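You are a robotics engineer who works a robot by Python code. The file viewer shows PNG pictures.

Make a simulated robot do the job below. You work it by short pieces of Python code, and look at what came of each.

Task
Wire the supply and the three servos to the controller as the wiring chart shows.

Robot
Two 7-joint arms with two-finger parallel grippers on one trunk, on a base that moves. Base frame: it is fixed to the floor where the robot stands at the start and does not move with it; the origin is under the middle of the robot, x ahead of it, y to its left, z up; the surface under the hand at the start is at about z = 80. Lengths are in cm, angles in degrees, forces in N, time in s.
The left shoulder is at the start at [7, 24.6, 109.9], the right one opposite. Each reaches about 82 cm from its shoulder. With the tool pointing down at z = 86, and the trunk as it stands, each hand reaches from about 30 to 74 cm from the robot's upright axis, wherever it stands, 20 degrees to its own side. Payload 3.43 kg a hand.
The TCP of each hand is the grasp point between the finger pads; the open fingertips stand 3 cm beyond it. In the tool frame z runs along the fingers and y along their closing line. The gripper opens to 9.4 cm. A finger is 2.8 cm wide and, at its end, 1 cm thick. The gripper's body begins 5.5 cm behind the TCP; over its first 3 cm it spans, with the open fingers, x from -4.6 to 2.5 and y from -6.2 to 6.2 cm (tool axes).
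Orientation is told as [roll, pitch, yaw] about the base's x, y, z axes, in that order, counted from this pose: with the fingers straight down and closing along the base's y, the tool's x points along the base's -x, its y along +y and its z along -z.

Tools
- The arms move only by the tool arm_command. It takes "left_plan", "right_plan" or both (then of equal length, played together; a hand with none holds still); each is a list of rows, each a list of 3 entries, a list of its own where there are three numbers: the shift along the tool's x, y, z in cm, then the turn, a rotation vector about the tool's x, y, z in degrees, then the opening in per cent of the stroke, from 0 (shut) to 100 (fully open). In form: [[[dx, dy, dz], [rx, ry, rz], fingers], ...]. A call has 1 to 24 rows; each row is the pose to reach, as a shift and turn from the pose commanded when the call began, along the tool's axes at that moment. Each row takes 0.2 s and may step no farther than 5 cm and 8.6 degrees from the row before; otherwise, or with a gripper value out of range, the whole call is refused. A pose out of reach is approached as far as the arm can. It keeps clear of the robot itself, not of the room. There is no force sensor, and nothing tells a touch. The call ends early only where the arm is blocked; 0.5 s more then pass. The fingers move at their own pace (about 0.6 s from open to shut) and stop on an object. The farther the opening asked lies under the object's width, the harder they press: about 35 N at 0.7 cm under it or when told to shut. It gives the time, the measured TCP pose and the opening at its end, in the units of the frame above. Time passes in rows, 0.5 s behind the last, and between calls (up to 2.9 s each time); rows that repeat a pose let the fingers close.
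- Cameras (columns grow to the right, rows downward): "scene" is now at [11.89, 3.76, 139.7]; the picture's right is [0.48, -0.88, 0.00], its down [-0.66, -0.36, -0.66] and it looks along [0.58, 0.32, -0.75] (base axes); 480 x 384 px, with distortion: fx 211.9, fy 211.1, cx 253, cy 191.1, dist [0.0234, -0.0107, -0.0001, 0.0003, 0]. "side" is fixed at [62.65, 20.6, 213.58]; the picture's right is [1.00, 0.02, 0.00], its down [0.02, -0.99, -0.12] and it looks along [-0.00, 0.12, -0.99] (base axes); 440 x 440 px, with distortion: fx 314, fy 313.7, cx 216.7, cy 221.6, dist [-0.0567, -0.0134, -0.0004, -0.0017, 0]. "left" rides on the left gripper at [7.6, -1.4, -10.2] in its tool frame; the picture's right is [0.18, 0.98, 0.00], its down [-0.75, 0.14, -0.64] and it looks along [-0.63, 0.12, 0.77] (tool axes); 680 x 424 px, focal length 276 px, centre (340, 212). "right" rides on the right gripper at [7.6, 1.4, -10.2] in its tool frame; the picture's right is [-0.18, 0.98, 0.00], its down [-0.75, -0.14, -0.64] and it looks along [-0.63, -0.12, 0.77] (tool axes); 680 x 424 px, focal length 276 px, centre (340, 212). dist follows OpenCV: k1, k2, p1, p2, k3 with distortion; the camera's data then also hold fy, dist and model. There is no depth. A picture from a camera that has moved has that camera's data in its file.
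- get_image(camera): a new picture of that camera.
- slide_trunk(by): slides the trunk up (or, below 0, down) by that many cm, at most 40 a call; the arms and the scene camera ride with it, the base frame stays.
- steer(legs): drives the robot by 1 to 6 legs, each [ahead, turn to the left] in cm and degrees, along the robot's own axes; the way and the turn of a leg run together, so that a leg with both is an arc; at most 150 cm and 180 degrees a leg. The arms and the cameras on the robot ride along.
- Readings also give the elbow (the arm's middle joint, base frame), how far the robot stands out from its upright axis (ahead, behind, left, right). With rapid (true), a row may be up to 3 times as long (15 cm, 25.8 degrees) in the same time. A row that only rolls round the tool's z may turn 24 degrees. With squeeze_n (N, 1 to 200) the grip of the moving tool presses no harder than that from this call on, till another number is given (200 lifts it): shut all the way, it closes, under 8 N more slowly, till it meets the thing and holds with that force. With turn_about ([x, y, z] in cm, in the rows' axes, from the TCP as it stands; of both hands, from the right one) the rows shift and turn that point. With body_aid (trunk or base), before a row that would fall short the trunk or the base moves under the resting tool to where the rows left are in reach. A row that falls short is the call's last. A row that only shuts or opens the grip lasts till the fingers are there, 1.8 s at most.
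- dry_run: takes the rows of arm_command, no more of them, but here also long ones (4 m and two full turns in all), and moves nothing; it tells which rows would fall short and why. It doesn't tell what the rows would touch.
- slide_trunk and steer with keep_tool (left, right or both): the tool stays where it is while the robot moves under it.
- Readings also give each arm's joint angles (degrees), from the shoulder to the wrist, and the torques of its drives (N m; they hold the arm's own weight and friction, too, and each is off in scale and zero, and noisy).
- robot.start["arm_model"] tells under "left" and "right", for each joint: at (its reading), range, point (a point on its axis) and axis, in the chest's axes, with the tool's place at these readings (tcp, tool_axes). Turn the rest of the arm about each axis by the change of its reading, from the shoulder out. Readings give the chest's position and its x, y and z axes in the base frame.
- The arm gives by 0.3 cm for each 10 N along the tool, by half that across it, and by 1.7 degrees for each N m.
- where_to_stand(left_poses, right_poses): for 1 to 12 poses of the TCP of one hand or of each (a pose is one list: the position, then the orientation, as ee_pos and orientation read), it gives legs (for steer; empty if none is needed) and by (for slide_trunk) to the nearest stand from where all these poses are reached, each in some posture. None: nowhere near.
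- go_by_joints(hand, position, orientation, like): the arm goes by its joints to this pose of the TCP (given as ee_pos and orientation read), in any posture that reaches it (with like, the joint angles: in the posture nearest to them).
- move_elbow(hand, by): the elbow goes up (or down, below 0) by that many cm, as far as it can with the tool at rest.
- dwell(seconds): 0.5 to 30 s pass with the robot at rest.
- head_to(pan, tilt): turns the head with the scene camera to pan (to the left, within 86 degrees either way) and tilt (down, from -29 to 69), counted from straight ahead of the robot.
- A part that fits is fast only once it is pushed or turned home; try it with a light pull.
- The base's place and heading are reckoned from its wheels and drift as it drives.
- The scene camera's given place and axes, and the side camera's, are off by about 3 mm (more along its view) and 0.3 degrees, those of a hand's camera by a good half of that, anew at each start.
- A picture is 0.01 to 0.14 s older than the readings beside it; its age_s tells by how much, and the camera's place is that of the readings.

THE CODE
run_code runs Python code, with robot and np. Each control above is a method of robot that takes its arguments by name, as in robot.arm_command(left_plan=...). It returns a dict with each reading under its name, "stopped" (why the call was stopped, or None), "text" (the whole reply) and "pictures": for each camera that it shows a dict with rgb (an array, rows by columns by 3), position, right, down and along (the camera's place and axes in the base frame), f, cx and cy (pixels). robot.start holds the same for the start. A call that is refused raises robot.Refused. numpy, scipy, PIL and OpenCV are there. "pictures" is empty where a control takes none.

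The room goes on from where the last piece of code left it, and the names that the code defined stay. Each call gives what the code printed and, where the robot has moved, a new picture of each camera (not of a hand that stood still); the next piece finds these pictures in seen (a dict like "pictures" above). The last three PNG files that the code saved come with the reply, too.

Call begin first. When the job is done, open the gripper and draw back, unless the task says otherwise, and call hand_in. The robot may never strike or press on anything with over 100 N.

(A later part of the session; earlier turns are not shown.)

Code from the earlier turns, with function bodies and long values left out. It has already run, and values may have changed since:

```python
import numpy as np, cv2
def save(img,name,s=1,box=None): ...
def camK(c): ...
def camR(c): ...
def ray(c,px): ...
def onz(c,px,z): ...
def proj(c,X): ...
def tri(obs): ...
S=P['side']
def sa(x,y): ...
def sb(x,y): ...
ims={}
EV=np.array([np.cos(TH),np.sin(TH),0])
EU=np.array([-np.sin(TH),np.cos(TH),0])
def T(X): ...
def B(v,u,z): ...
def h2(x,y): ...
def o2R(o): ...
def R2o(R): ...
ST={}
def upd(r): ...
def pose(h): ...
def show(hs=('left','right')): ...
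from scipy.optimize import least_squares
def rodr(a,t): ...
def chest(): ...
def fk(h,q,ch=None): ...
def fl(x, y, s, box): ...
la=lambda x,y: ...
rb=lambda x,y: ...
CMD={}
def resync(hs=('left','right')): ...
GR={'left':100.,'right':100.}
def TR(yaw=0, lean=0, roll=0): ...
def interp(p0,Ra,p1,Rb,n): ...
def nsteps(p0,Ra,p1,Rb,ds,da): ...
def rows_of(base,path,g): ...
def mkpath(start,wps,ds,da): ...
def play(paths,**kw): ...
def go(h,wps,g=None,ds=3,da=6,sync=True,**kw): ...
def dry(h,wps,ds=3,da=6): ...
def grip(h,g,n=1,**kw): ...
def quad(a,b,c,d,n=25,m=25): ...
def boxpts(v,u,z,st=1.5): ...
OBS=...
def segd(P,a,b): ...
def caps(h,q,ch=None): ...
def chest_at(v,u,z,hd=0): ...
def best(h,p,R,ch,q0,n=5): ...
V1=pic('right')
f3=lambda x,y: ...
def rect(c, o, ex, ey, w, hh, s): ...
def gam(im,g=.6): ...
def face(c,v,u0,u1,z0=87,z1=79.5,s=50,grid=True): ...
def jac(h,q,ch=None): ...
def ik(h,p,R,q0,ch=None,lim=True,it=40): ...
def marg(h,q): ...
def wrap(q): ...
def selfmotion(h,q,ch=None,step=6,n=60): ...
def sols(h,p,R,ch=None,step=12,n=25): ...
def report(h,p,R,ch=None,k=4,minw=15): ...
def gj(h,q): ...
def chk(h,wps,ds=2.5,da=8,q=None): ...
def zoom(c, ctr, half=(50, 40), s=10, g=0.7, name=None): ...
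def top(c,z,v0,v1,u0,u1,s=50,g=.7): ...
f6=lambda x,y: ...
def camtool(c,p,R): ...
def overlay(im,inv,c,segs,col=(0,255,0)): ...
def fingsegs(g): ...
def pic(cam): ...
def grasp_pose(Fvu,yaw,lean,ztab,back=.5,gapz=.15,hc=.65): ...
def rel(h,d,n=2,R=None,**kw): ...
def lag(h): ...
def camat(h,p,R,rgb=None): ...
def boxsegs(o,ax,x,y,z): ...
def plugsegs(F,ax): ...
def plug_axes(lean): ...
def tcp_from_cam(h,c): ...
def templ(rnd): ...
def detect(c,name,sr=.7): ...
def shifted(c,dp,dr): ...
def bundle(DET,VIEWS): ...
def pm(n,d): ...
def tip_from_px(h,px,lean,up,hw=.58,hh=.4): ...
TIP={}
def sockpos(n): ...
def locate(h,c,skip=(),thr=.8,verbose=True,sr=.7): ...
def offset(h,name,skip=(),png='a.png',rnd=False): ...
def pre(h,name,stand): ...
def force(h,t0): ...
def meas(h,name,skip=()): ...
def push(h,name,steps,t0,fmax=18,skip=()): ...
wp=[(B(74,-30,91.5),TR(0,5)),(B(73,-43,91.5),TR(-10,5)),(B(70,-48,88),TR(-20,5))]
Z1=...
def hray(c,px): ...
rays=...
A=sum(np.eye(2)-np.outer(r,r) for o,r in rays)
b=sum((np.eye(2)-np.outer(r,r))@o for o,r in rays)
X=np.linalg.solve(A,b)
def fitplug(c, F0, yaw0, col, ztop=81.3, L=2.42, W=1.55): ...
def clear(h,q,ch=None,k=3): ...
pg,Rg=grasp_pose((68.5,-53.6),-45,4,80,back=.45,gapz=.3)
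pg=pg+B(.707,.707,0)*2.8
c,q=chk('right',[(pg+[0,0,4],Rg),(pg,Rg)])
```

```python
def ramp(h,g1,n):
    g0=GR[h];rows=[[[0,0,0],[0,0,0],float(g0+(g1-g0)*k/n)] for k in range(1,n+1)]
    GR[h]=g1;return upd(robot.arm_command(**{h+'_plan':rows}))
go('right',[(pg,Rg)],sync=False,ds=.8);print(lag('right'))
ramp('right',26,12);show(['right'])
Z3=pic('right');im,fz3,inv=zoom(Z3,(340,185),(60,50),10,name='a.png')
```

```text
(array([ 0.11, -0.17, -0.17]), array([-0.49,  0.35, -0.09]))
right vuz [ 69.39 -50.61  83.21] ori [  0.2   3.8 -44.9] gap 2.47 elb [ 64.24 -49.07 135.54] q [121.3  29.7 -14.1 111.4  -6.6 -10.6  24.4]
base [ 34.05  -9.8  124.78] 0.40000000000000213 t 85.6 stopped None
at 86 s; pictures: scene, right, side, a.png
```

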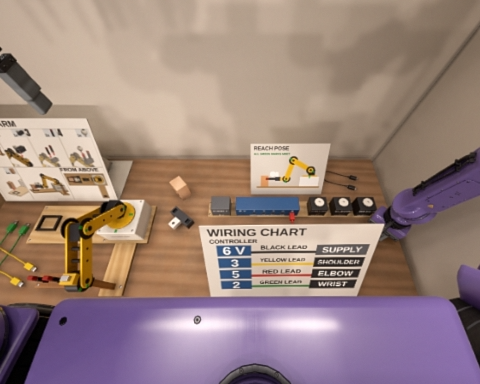

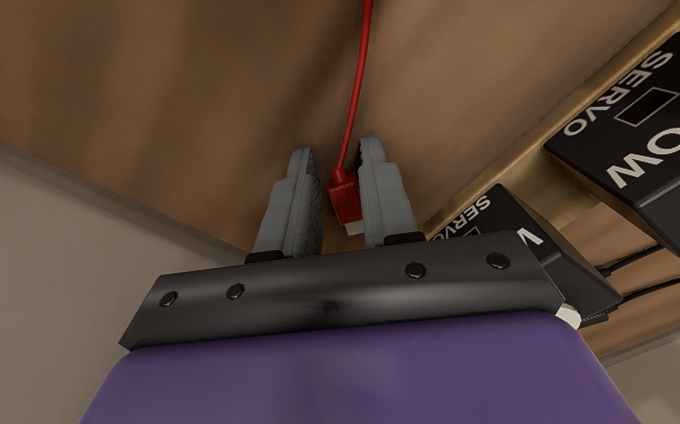

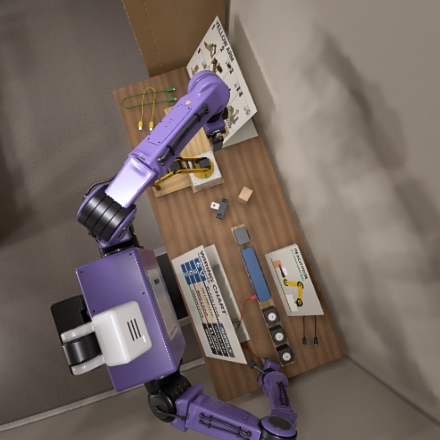

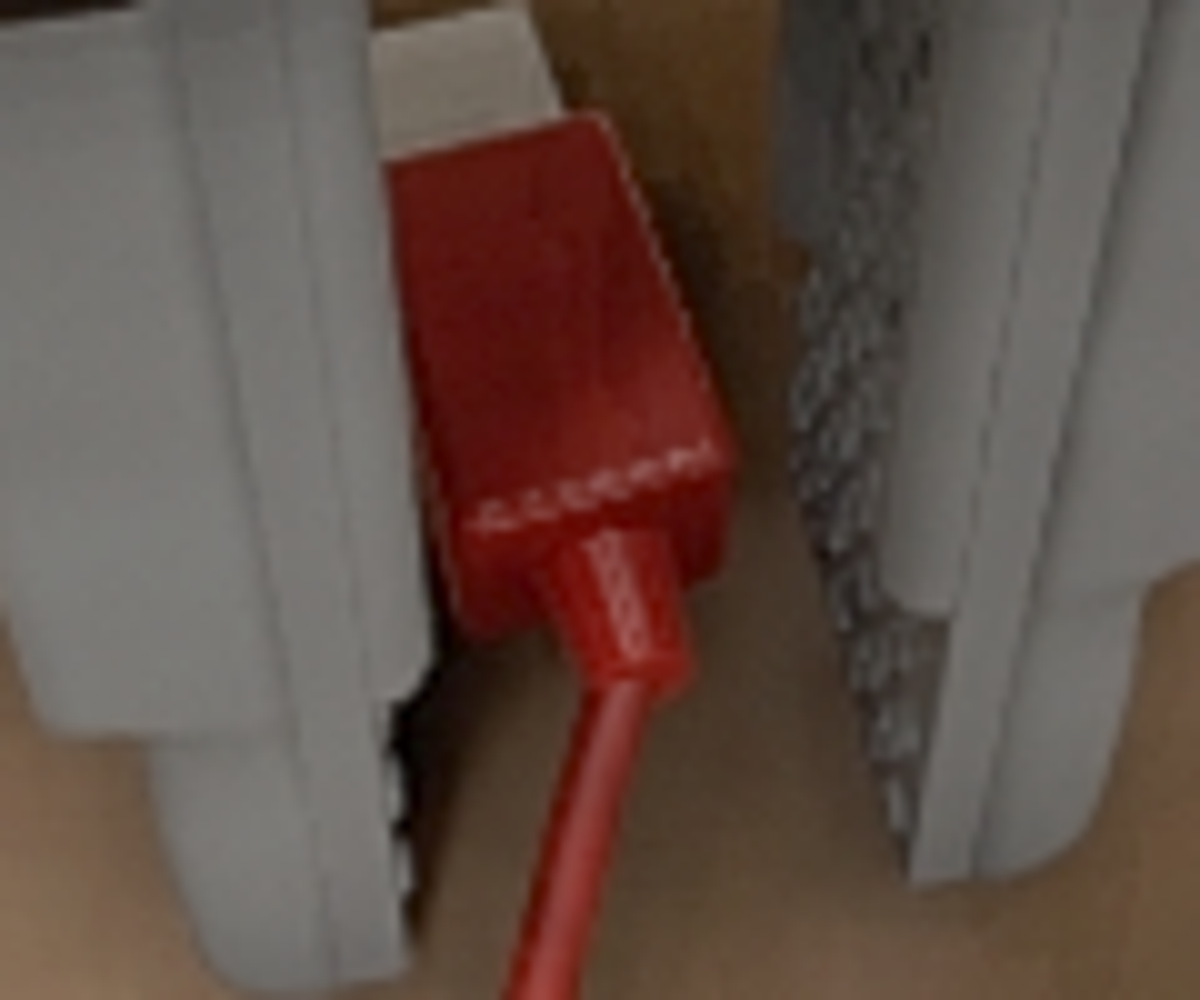

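```python
def plugpose(c,fn,pts,z=81.3,W=1.52,L=2.42):
    M=dict(FL=(0,W/2),FR=(0,-W/2),RR=(-L,-W/2),RL=(-L,W/2));X={n:T(onz(c,fn(*p),z))[:2] for n,p in pts.items()}
    def f(x):
        Rz=np.array([[np.cos(x[2]),-np.sin(x[2])],[np.sin(x[2]),np.cos(x[2])]])
        return np.concatenate([Rz@M[n]+x[:2]-X[n] for n in X])
    s=least_squares(f,[*list(X.values())[0],-.5]);print('plug F',s.x[:2],'yaw',np.degrees(s.x[2]),'res',np.abs(s.fun).max());return s.x[:2],np.degrees(s.x[2])
F,yw=plugpose(Z3,fz3,dict(FR=(604,110),RR=(738,452),RL=(458,530)))
pg2,Rg2=grasp_pose(F,yw,4,80,back=.5,gapz=.3);pg2=pg2-B(.1,-.12,0);print(T(pg2),T(pg))
c,q=chk('right',[(pg2,Rg2)],ds=.5,da=3)
if c>1.2:
    ramp('right',34,2)
    go('right',[(pg2,Rg2)],sync=False,ds=.5,da=3)
    Z4=pic('right');im,fz4,inv=zoom(Z4,(340,185),(60,50),10,name='a.png')
```

```text
plug F [ 71.56 -52.38] yaw -38.27590053010998 res 0.043119080707612056
[ 70.11 -51.2   83.39] [ 69.3  -50.45  83.39]
chk (1.1, 'body2', 'rwall') err 0.01 marg 33 q [121  30 -14 109  -9 -13  21] elb [ 64.19 -49.52 135.09]
at 86 s; pictures: none, as the robot has not moved
```

```python
ramp('right',12,3);grip('right',0,1);print(ST['right_finger_gap'])
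p2=pg+B(-.3,4,0);R2=TR(-25,5)
c,q=chk('right',[(p2,R2)],ds=1,da=4)
go('right',[(pg+[0,0,.5],Rg),(p2+[0,0,.5],R2),(p2+[0,0,.02],R2)],sync=False,ds=1,da=4)
ramp('right',34,4);show(['right'])
Z4=pic('right');im,fz4,inv=zoom(Z4,(340,195),(60,50),10,name='a.png')
```

```text
1.48
chk (2.7, 'body2', 'rwall') err 0.0 marg 29 q [120  23 -11 115 -13  -9  18] elb [ 65.82 -46.32 135.55]
right vuz [ 69.17 -46.51  83.29] ori [  0.1   5.1 -25.1] gap 3.18 elb [ 65.91 -46.25 135.23] q [120.   23.7 -10.5 114.4 -13.1  -9.6  17.4]
base [ 34.05  -9.8  124.78] 0.40000000000000213 t 90.9 stopped None
at 91 s; pictures: scene, right, side, a.png
```

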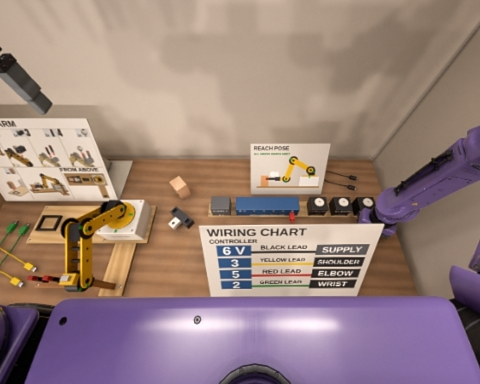

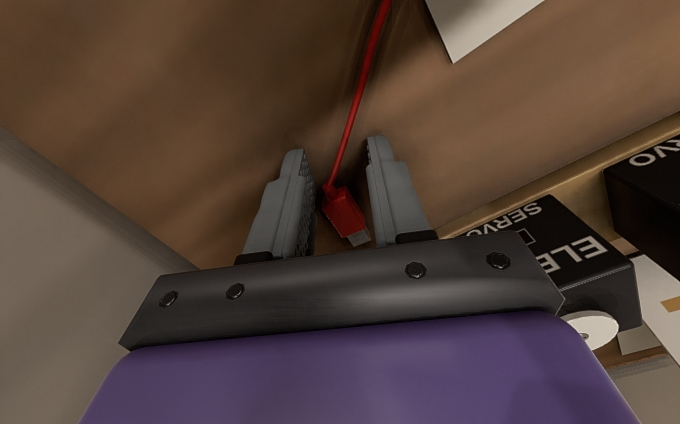

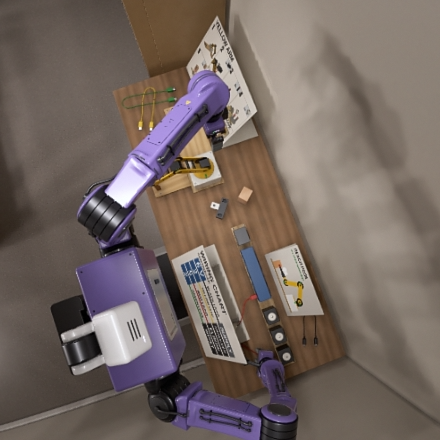

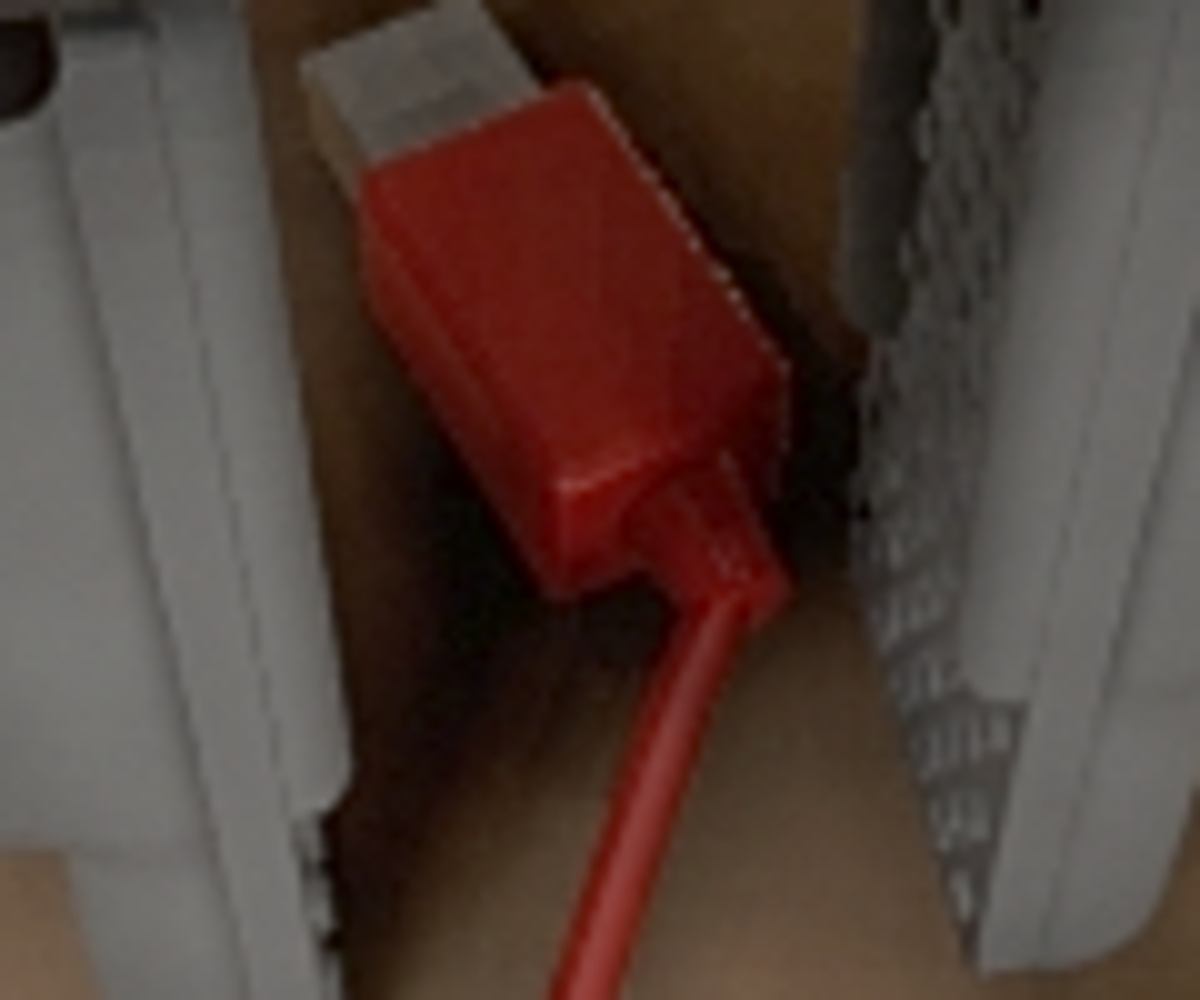

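```python
F,yw=plugpose(Z4,fz4,dict(FL=(358,178),FR=(592,80),RR=(790,365),RL=(560,490)))
pg2,Rg2=grasp_pose(F,yw,5,80,back=.5,gapz=.3);pg2=pg2-B(.12,-.1,0);print(T(pg2))
wp=[(CMD['right'][0]+[0,0,1.8],None),(pg2+[0,0,1.8],Rg2),(pg2,Rg2)]
c,q=chk('right',wp,ds=1,da=4)
if c>1.5:
    go('right',wp,sync=False,ds=.8,da=4,g=36)
    Z5=pic('right');im,fz5,inv=zoom(Z5,(340,185),(60,50),10,name='a.png');print(lag('right'))
```

```text
plug F [ 72.39 -48.  ] yaw -6.018986384273203 res 0.05358864813857167
[ 70.62 -47.73  83.41]
chk (3.6, 'cam', 'chart') err 0.0 marg 27 q [120  24 -10 111 -21 -13   8] elb [ 65.73 -46.75 135.25]
(array([-0.03,  0.06, -0.1 ]), array([-0.23,  0.28, -0.  ]))
at 93 s; pictures: scene, right, side, a.png
```

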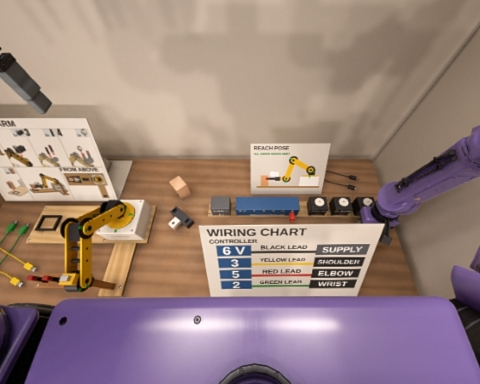

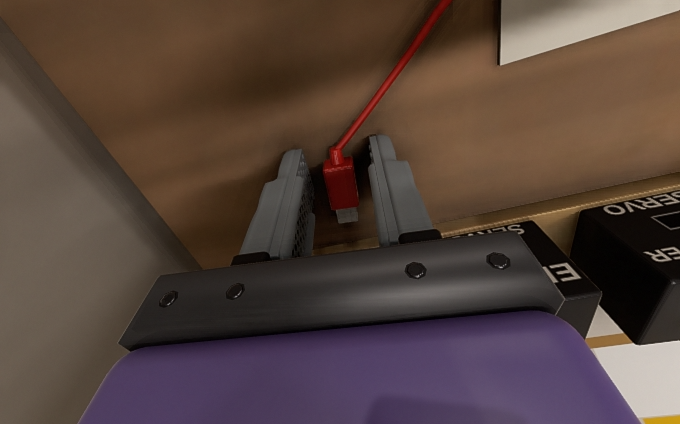

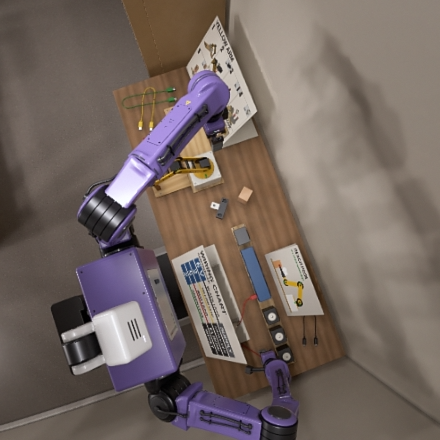

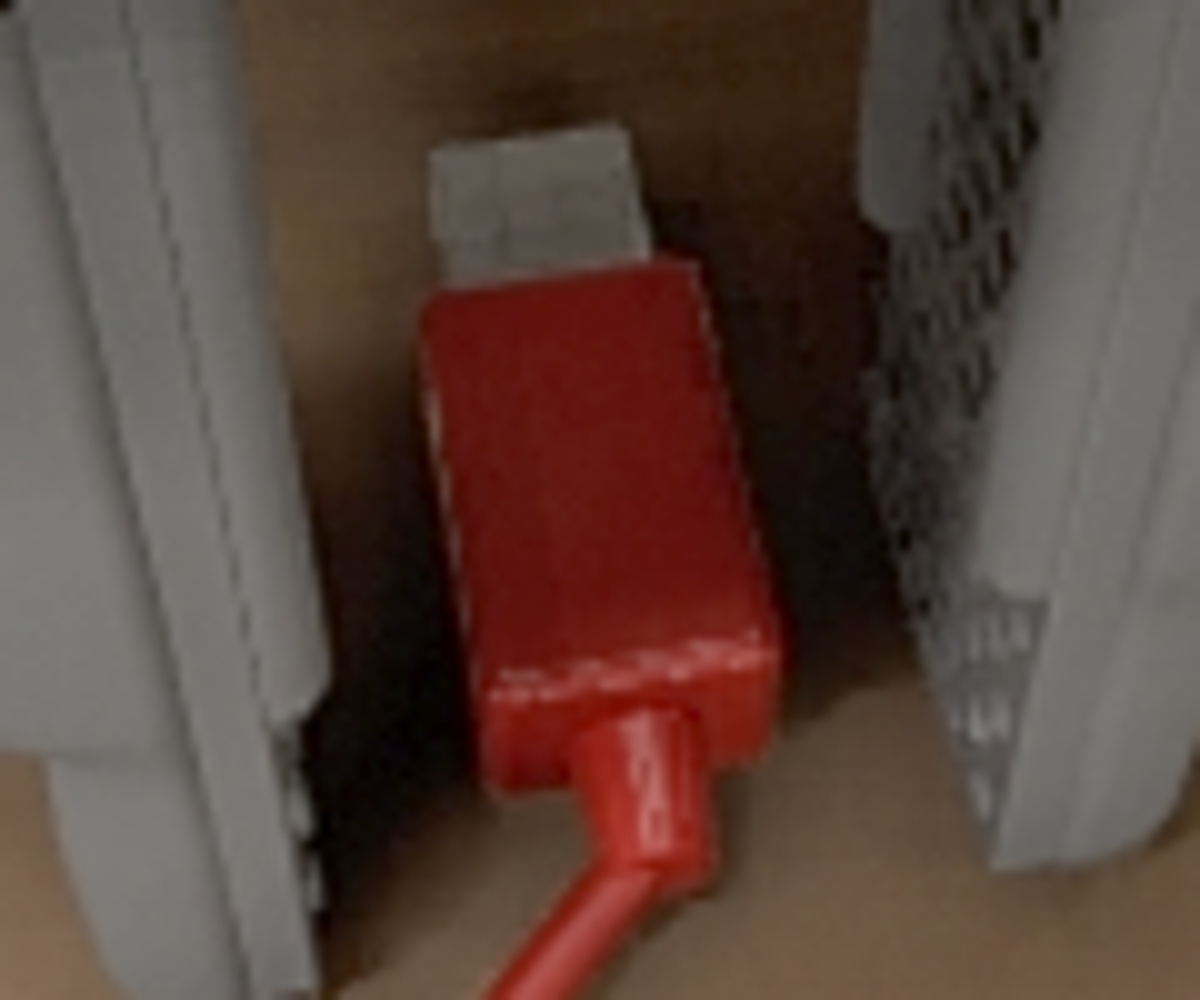

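```python
rel('right',(0,0,-.1),n=1)
ramp('right',12,4);grip('right',0,2)
def zest(h,c):
    return np.array([pose(h)[0][2],tcp_from_cam(h,c)[0][2],fk(h,ST[h+'_joint angles'])[0][2]])
Z6=pic('right');print(ST['right_finger_gap'],zest('right',Z6),CMD['right'][0][2])
rel('right',(0,0,2.6),n=4)
Z7=pic('right');im,fz7,inv=zoom(Z7,(340,185),(60,50),10,name='a.png')
```

```text
1.46 [83.26 83.21 83.31] 83.31060213412196
at 97 s; pictures: scene, right, side, a.png
```

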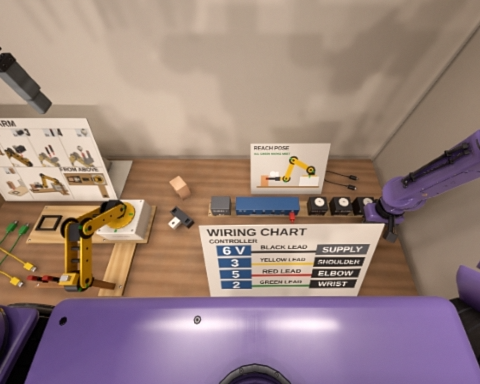

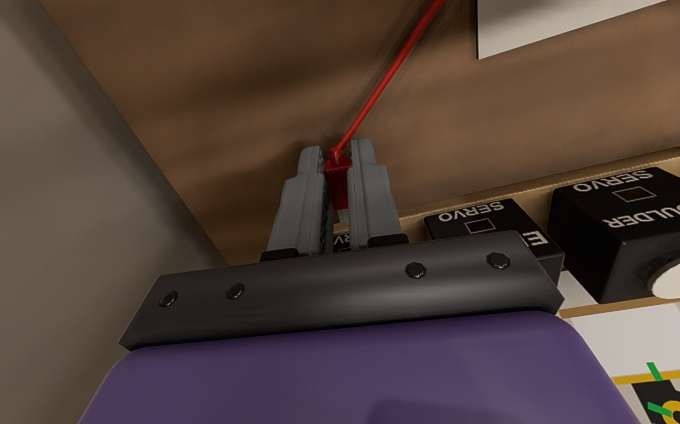

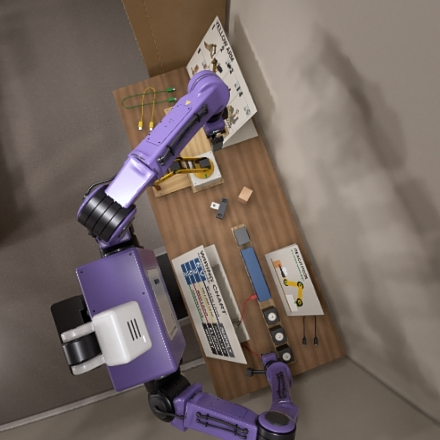

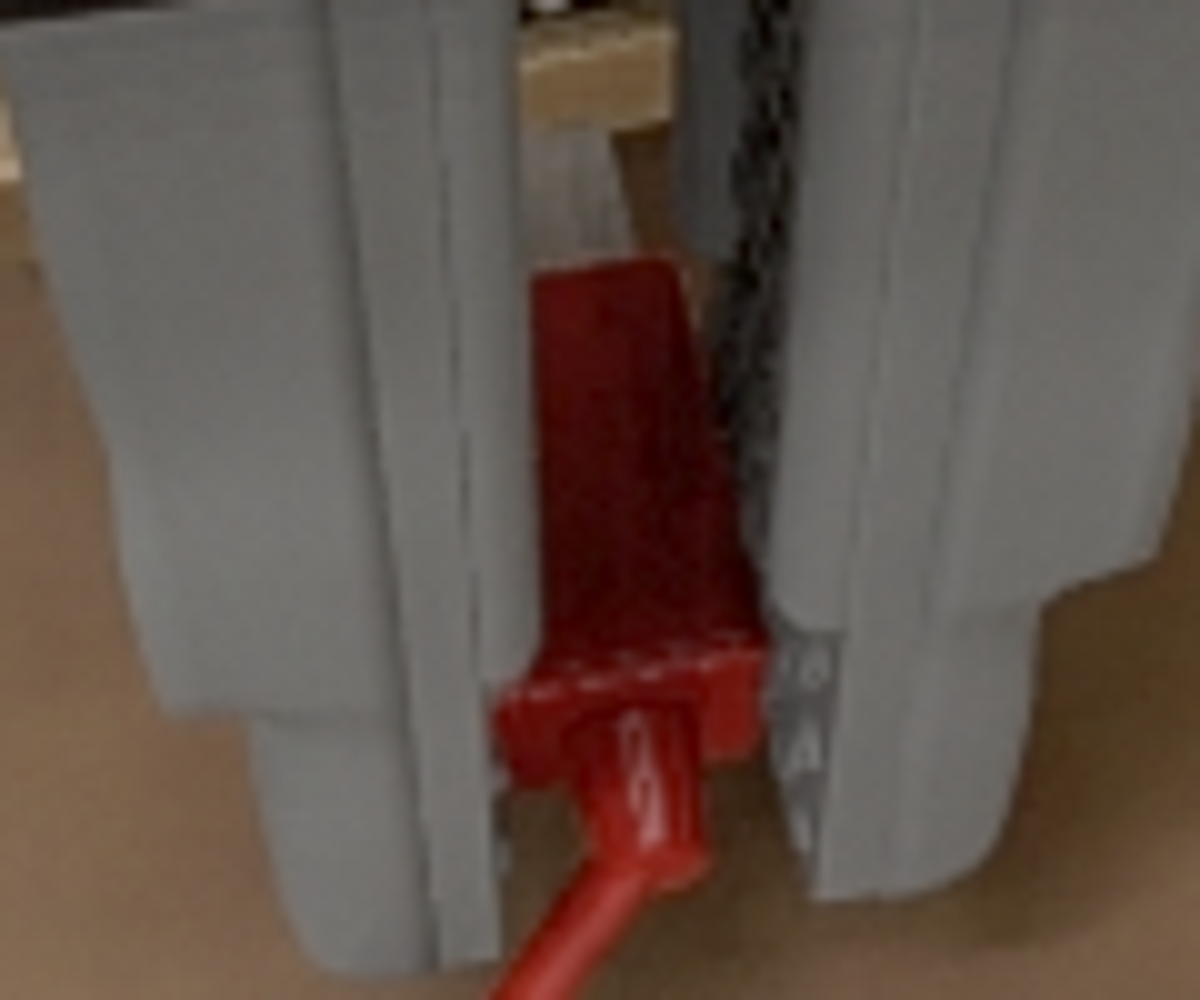

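```python
TIP['right']=tip_from_px('right',fz7(606,125),5,-2.10)+[0,-.03,0];print(TIP)
p,R=pre('right','el',.8);R=TR(0,5);print(T(p))
wp=[(p+B(-.8,-2,.3),R),(p,R)]
c,q=chk('right',wp)
if c>2:
    go('right',wp,sync=False,ds=1,da=3);e,Y1=offset('right','el',png=None)
    rel('right',(-e[0]-.25,-e[1],-e[2]));e,Y2=offset('right','el')
```

```text
{'right': array([ 2.97, -0.07, -2.5 ])}
[ 72.47 -40.54  85.71]
chk (3.9, 'cam', 'chart') err 0.0 marg 28 q [123  14  -4 115 -21 -15  15] elb [ 66.87 -41.27 137.41]
used {'sh': 0.87, 'wr': 0.92} shift [-0.1  -0.13 -0.  ] [ 0.08  0.03 -0.12] res 0.37
tip-socket (v,u,z) [-0.78  0.08 -0.21] plug yaw,pitch,roll [ 0.39 -0.02  0.  ] lag [ 0.   -0.14 -0.15]
used {'sh': 0.85, 'wr': 0.92} shift [-0.11 -0.03  0.01] [ 0.05  0.02 -0.08] res 0.24
tip-socket (v,u,z) [-0.22 -0.05 -0.02] plug yaw,pitch,roll [ 0.36 -0.17 -0.  ] lag [ 0.08 -0.07 -0.14]
at 100 s; pictures: scene, right, side, a.png
```

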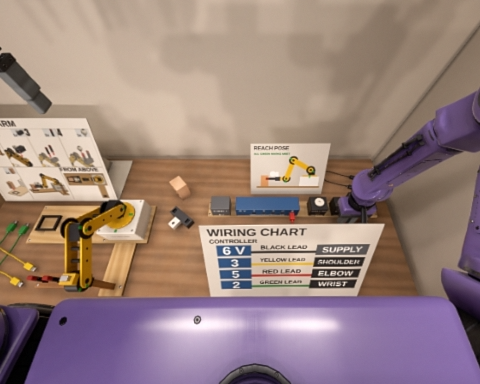

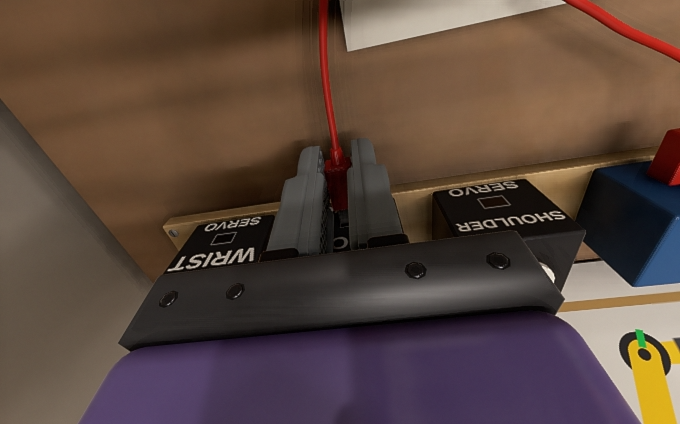

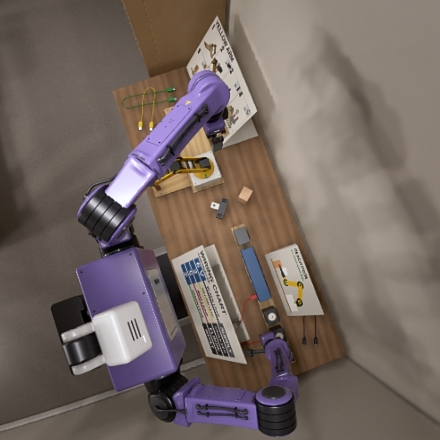

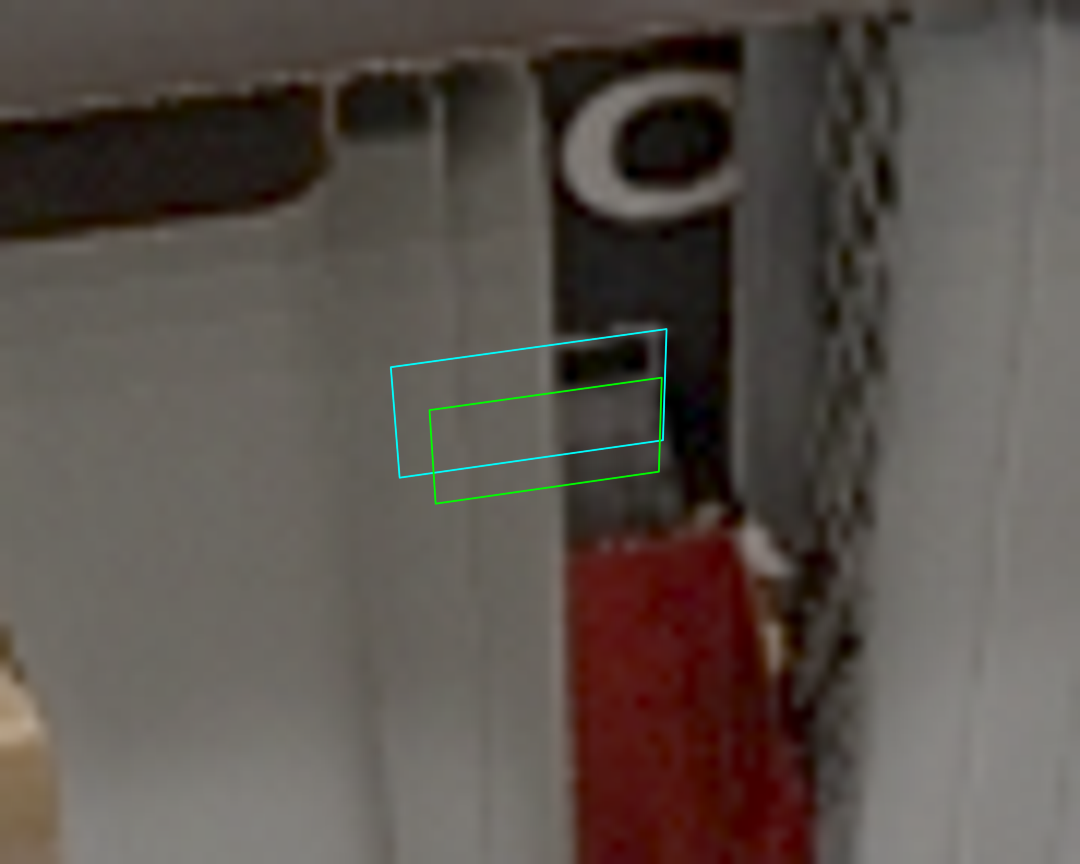

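```python
rel('right',(.08,.08,.02));print(meas('right','el'))
tq0=np.array(ST['right_joint torques'])
push('right','el',[.25,.25,.25],tq0,9)
e,Y3=offset('right','el')
```

```text
[-0.13  0.07 -0.  ]
step 0.25 e [-0.01  0.04  0.09] lag [-0.02 -0.01  0.01] [-0.1   0.3   0.01] F [1.19 1.29 0.64] gap 1.46
step 0.25 e [0.15 0.03 0.08] lag [-0.15  0.02 -0.13] [-0.1   0.3   0.01] F [ 3.59  0.42 -1.48] gap 1.46
step 0.25 e [0.39 0.02 0.09] lag [-0.09 -0.1  -0.07] [-0.   0.5 -0. ] F [3.83 0.52 1.78] gap 1.46
used {'sh': 0.85, 'wr': 0.91} shift [-0.07 -0.06  0.15] [-0. -0. -0.] res 0.01
tip-socket (v,u,z) [0.39 0.02 0.09] plug yaw,pitch,roll [ 0.43 -0.41  0.1 ] lag [-0.09 -0.1  -0.07]
at 103 s; pictures: scene, right, side, a.png
```

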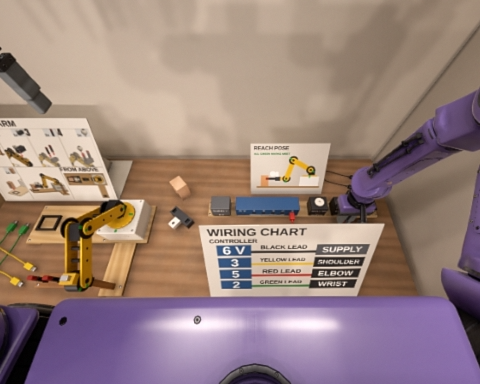

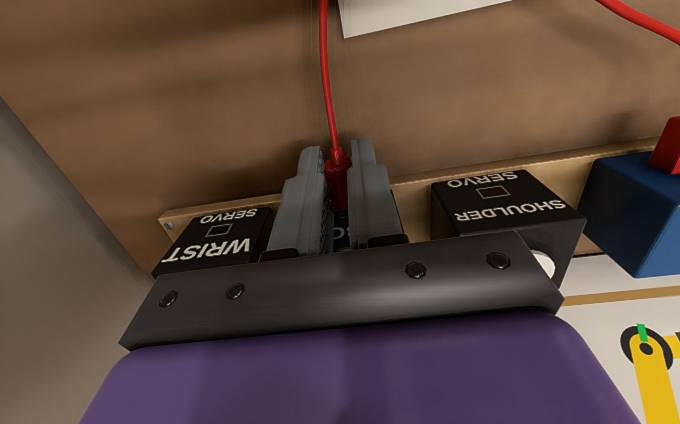

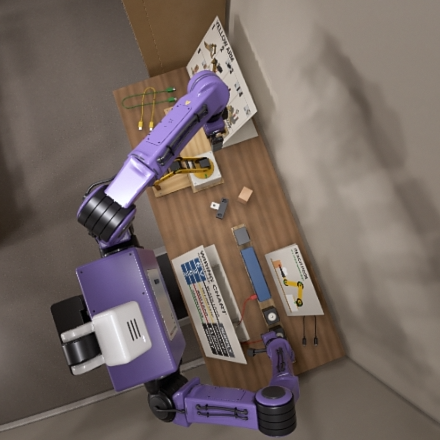

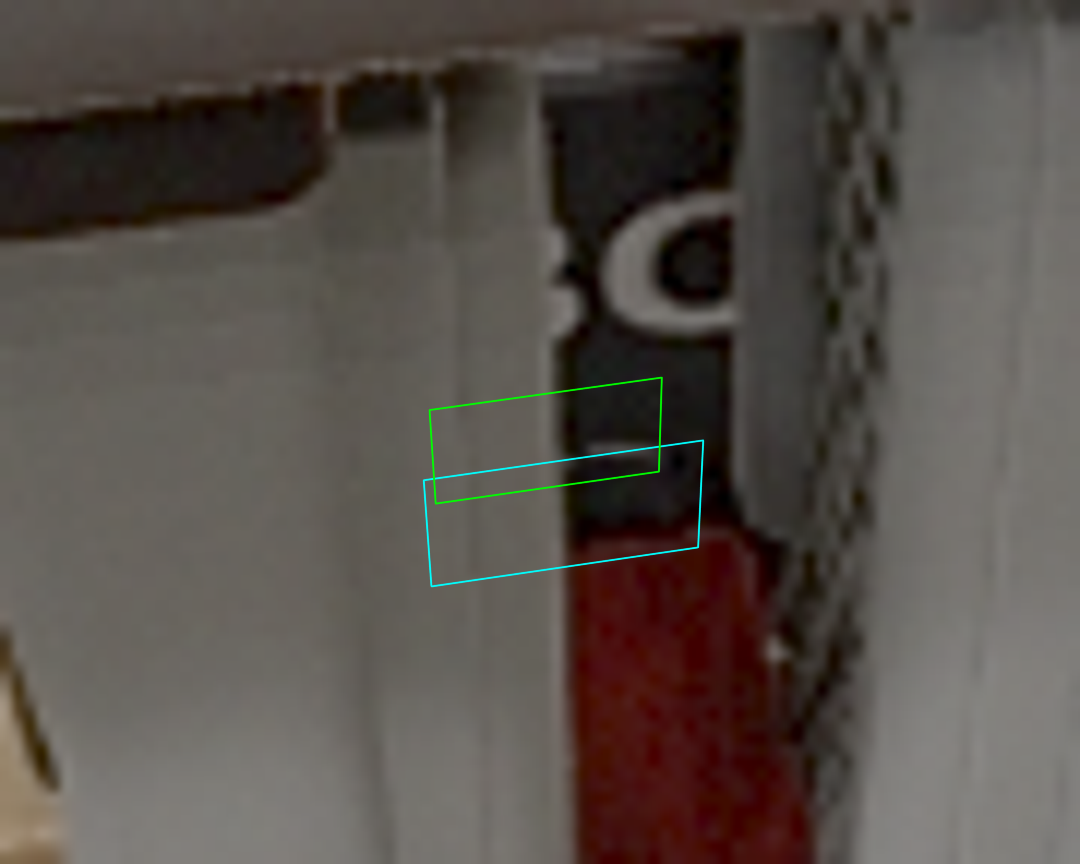

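```python
def seat(h,name,t0,home=1.0,fmax=20,skip=(),step=.2,nmax=10):
    last=meas(h,name,skip)[0];still=0
    for i in range(nmax):
        rel(h,(step,0,0),n=2);e=meas(h,name,skip);F=force(h,t0);lg=lag(h)[0]
        print('e',e,'lag',lg,'F',F)
        still=still+1 if e[0]-last<.03 else 0;last=e[0]
        if e[0]>home and still>=2: return True
        if np.linalg.norm(F)>fmax or lg[0]<-1.15: return False
    return False
ok=seat('right','el',tq0);print(ok)
if ok:
    lg=lag('right')[0][0]
    push('right','el',[lg-.25,.5,-.35],tq0,30)
    grip('right',32,2);rel('right',(-.3,0,3.5),n=4)
    Y5=pic('right');im,f,inv=zoom(Y5,(340,170),(80,55),9,name='a.png')
```

```text
e [0.48 0.03 0.09] lag [-0.15 -0.02 -0.02] F [6.32 0.66 2.63]
e [0.53 0.02 0.1 ] lag [-0.37 -0.14 -0.  ] F [7.48 1.19 3.08]
e [0.62 0.04 0.09] lag [-0.46 -0.03  0.06] F [10.26  0.47  0.83]
e [0.97 0.03 0.09] lag [-0.41 -0.13 -0.07] F [ 7.39  0.98 -0.59]
e [1.03 0.03 0.09] lag [-0.56 -0.12 -0.06] F [9.66 1.24 0.57]
e [1.04 0.02 0.09] lag [-0.59 -0.    0.04] F [14.24  0.29 -0.51]
e [1.04 0.03 0.09] lag [-0.78  0.    0.04] F [15.7   0.48 -0.19]
True
step -1.0313042108592345 e [1.04 0.04 0.09] lag [0.21 0.01 0.01] [-0.   0.2 -0. ] F [0.08 0.93 4.91] gap 1.45
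step 0.5 e [1.04 0.03 0.09] lag [-0.27 -0.    0.02] [0.  0.6 0. ] F [6.4  0.19 1.13] gap 1.45
step -0.35 e [1.04 0.04 0.09] lag [0.06 0.01 0.01] [-0.1   0.3   0.11] F [2.53 1.16 0.58] gap 1.45
at 112 s; pictures: scene, right, side, a.png
```

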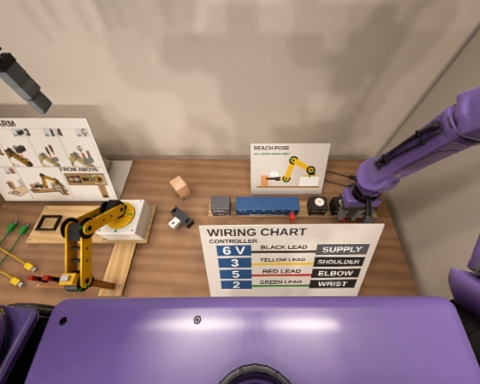

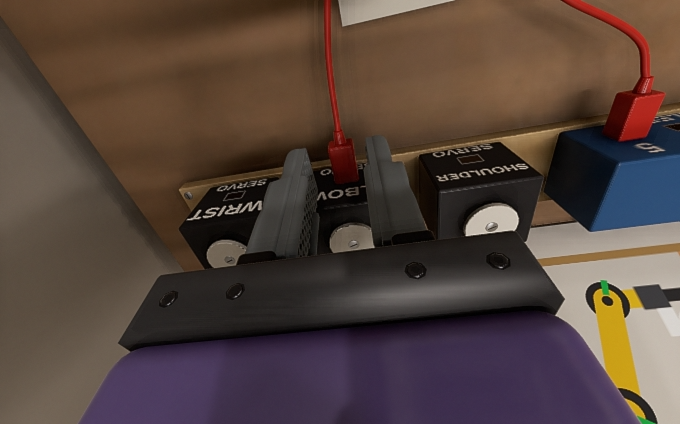

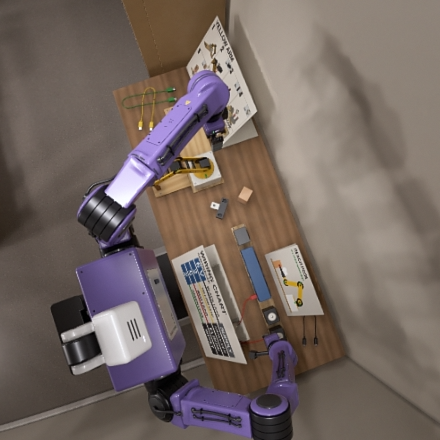

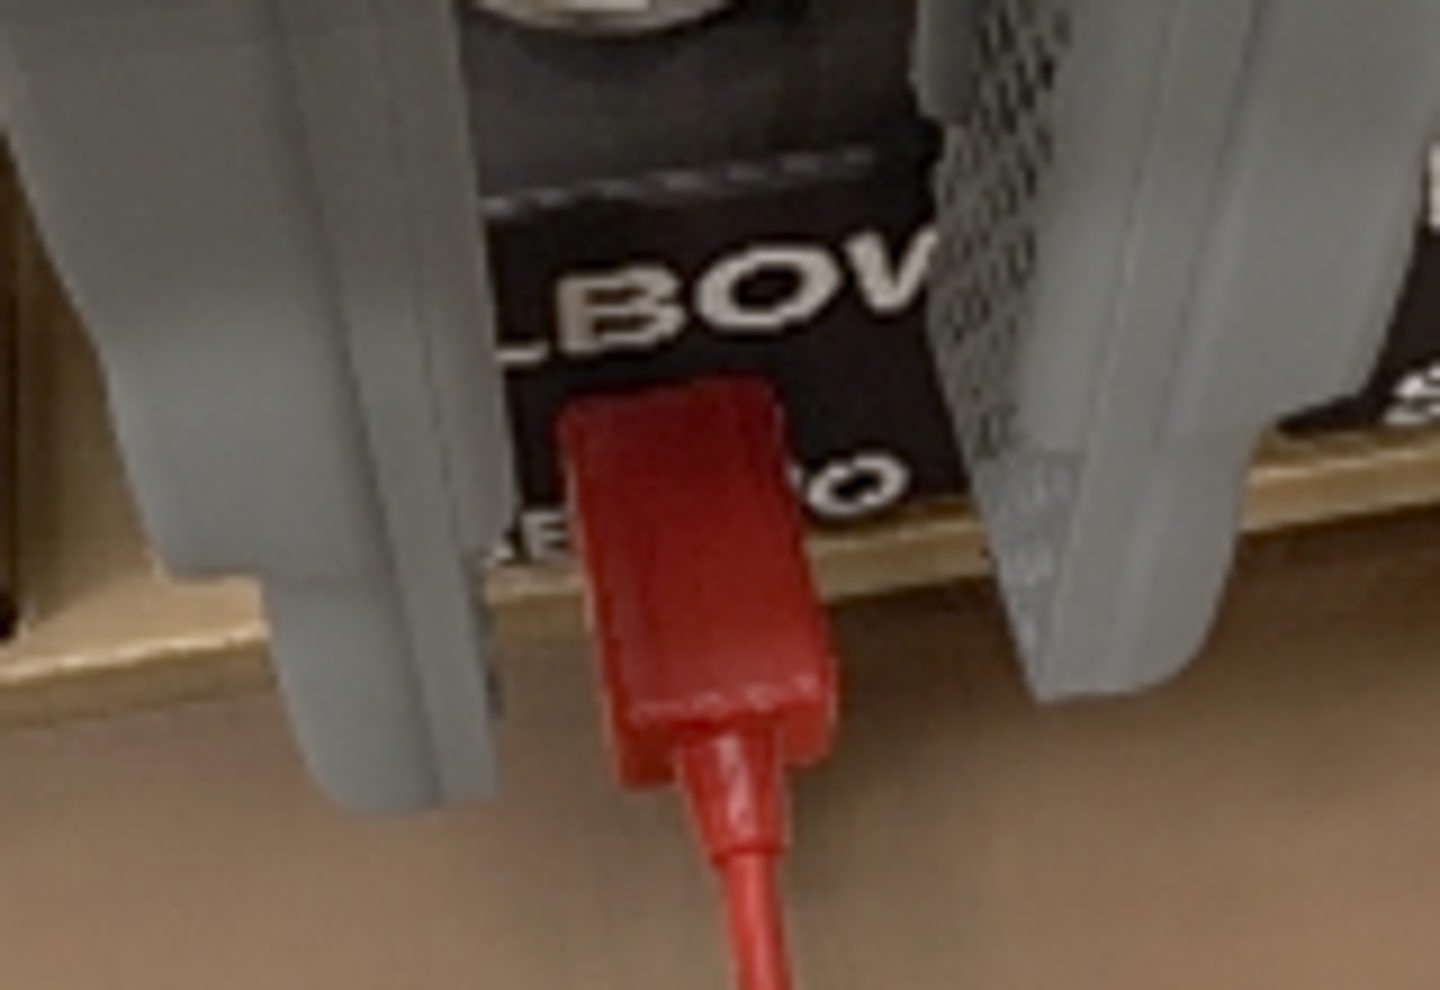

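```python
OBS['reach']=quad((85.8,-9,80),(85.8,-36,80),(95.8,-36,98.5),(95.8,-9,98.5),28,20)
wp=[(B(76,-41,93),TR(0,5)),(B(80,-43,96),TR(-40,5)),(B(87,-45,96),TR(-111,5)),(B(89,-46,91),TR(-111,5))]
c,q=chk('right',wp);print(clear('right',q,k=5))
if c>2:
    go('right',wp,sync=False,ds=2,da=7,g=40);show(['right']);print(lag('right'))
    K1=pic('right');save(K1['rgb'][::-1,::-1],'a.png',2)
```

```text
chk (3.9, 'cam', 'chart') err 0.0 marg 29 q [118   8 -13  83  33 -42  91] elb [ 68.26 -39.13 135.43]
[(3.9, 'cam', 'reach'), (6.9, 'wrist', 'rwall'), (7.0, 'body1', 'bwall'), (7.2, 'body2', 'rwall'), (7.3, 'cam', 'bwall')]
right vuz [ 89.09 -46.16  90.78] ori [  -0.4    5.3 -111. ] gap 3.79 elb [ 67.97 -39.84 135.61] q [117.2   9.3 -12.3  81.8  31.3 -42.6  91.7]
base [ 34.05  -9.8  124.83] 0.40000000000000213 t 117.2 stopped None
(array([ 0.09, -0.16, -0.22]), array([-0.42,  0.26, -0.04]))
at 117 s; pictures: scene, right, side, a.png
```

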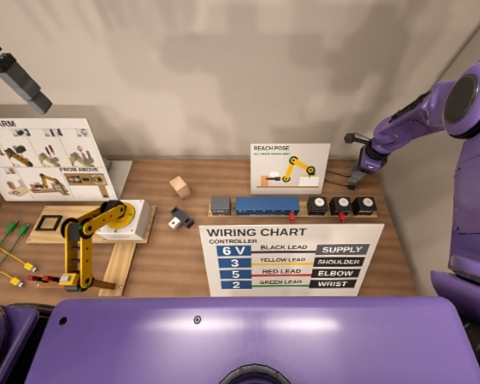

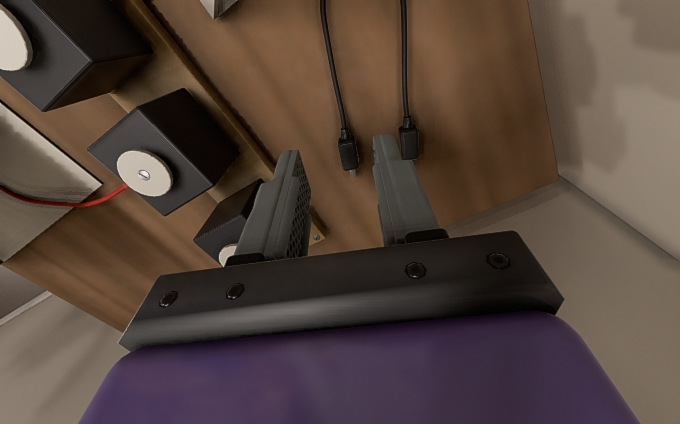

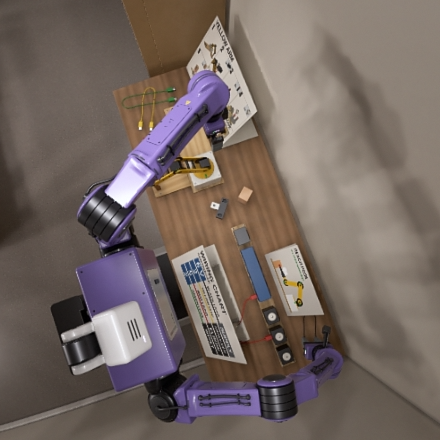

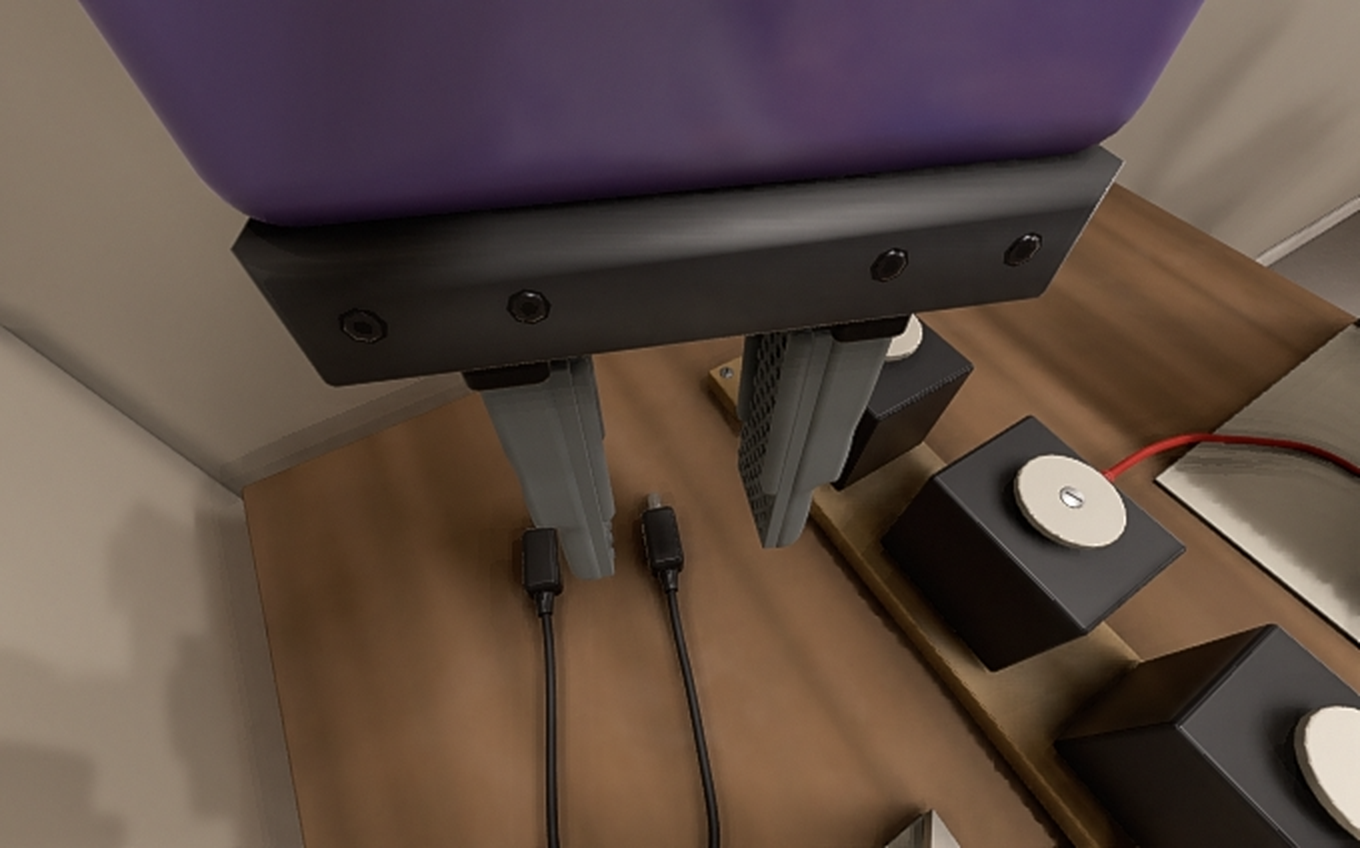

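```python
wp=[(B(87,-46.5,87),TR(-111,5))]
c,q=chk('right',wp);print(clear('right',q,k=5))
go('right',wp,sync=False,ds=1.5,da=7,g=85);show(['right']);print(lag('right'))
K2=pic('right')
pp=proj(K2,B(90.3,-47.5,81))[0];im,fk2,inv=zoom(K2,pp,(70,45),10,g=.45,name='a.png')
pp=proj(K1,B(90.3,-47.5,81))[0];im,fk1,inv=zoom(K1,pp,(70,45),10,g=.45,name='b.png')
```

```text
chk (3.5, 'cam', 'reach') err 0.0 marg 33 q [114  11 -11  84  31 -35  87] elb [ 68.75 -40.55 133.48]
[(3.6, 'cam', 'reach'), (6.4, 'wrist', 'rwall'), (6.7, 'body2', 'rwall'), (7.4, 'fore', 'rwall'), (7.9, 'neck', 'rwall')]
right vuz [ 87.06 -46.48  86.87] ori [  -0.3    5.1 -110.8] gap 7.98 elb [ 68.48 -40.87 133.  ] q [113.2  11.6 -11.   83.1  30.6 -36.1  86.9]
base [ 34.05  -9.8  124.83] 0.40000000000000213 t 118.5 stopped None
(array([ 0.06,  0.02, -0.13]), array([-0.2 ,  0.24, -0.23]))
at 119 s; pictures: scene, right, side, a.png, b.png
```

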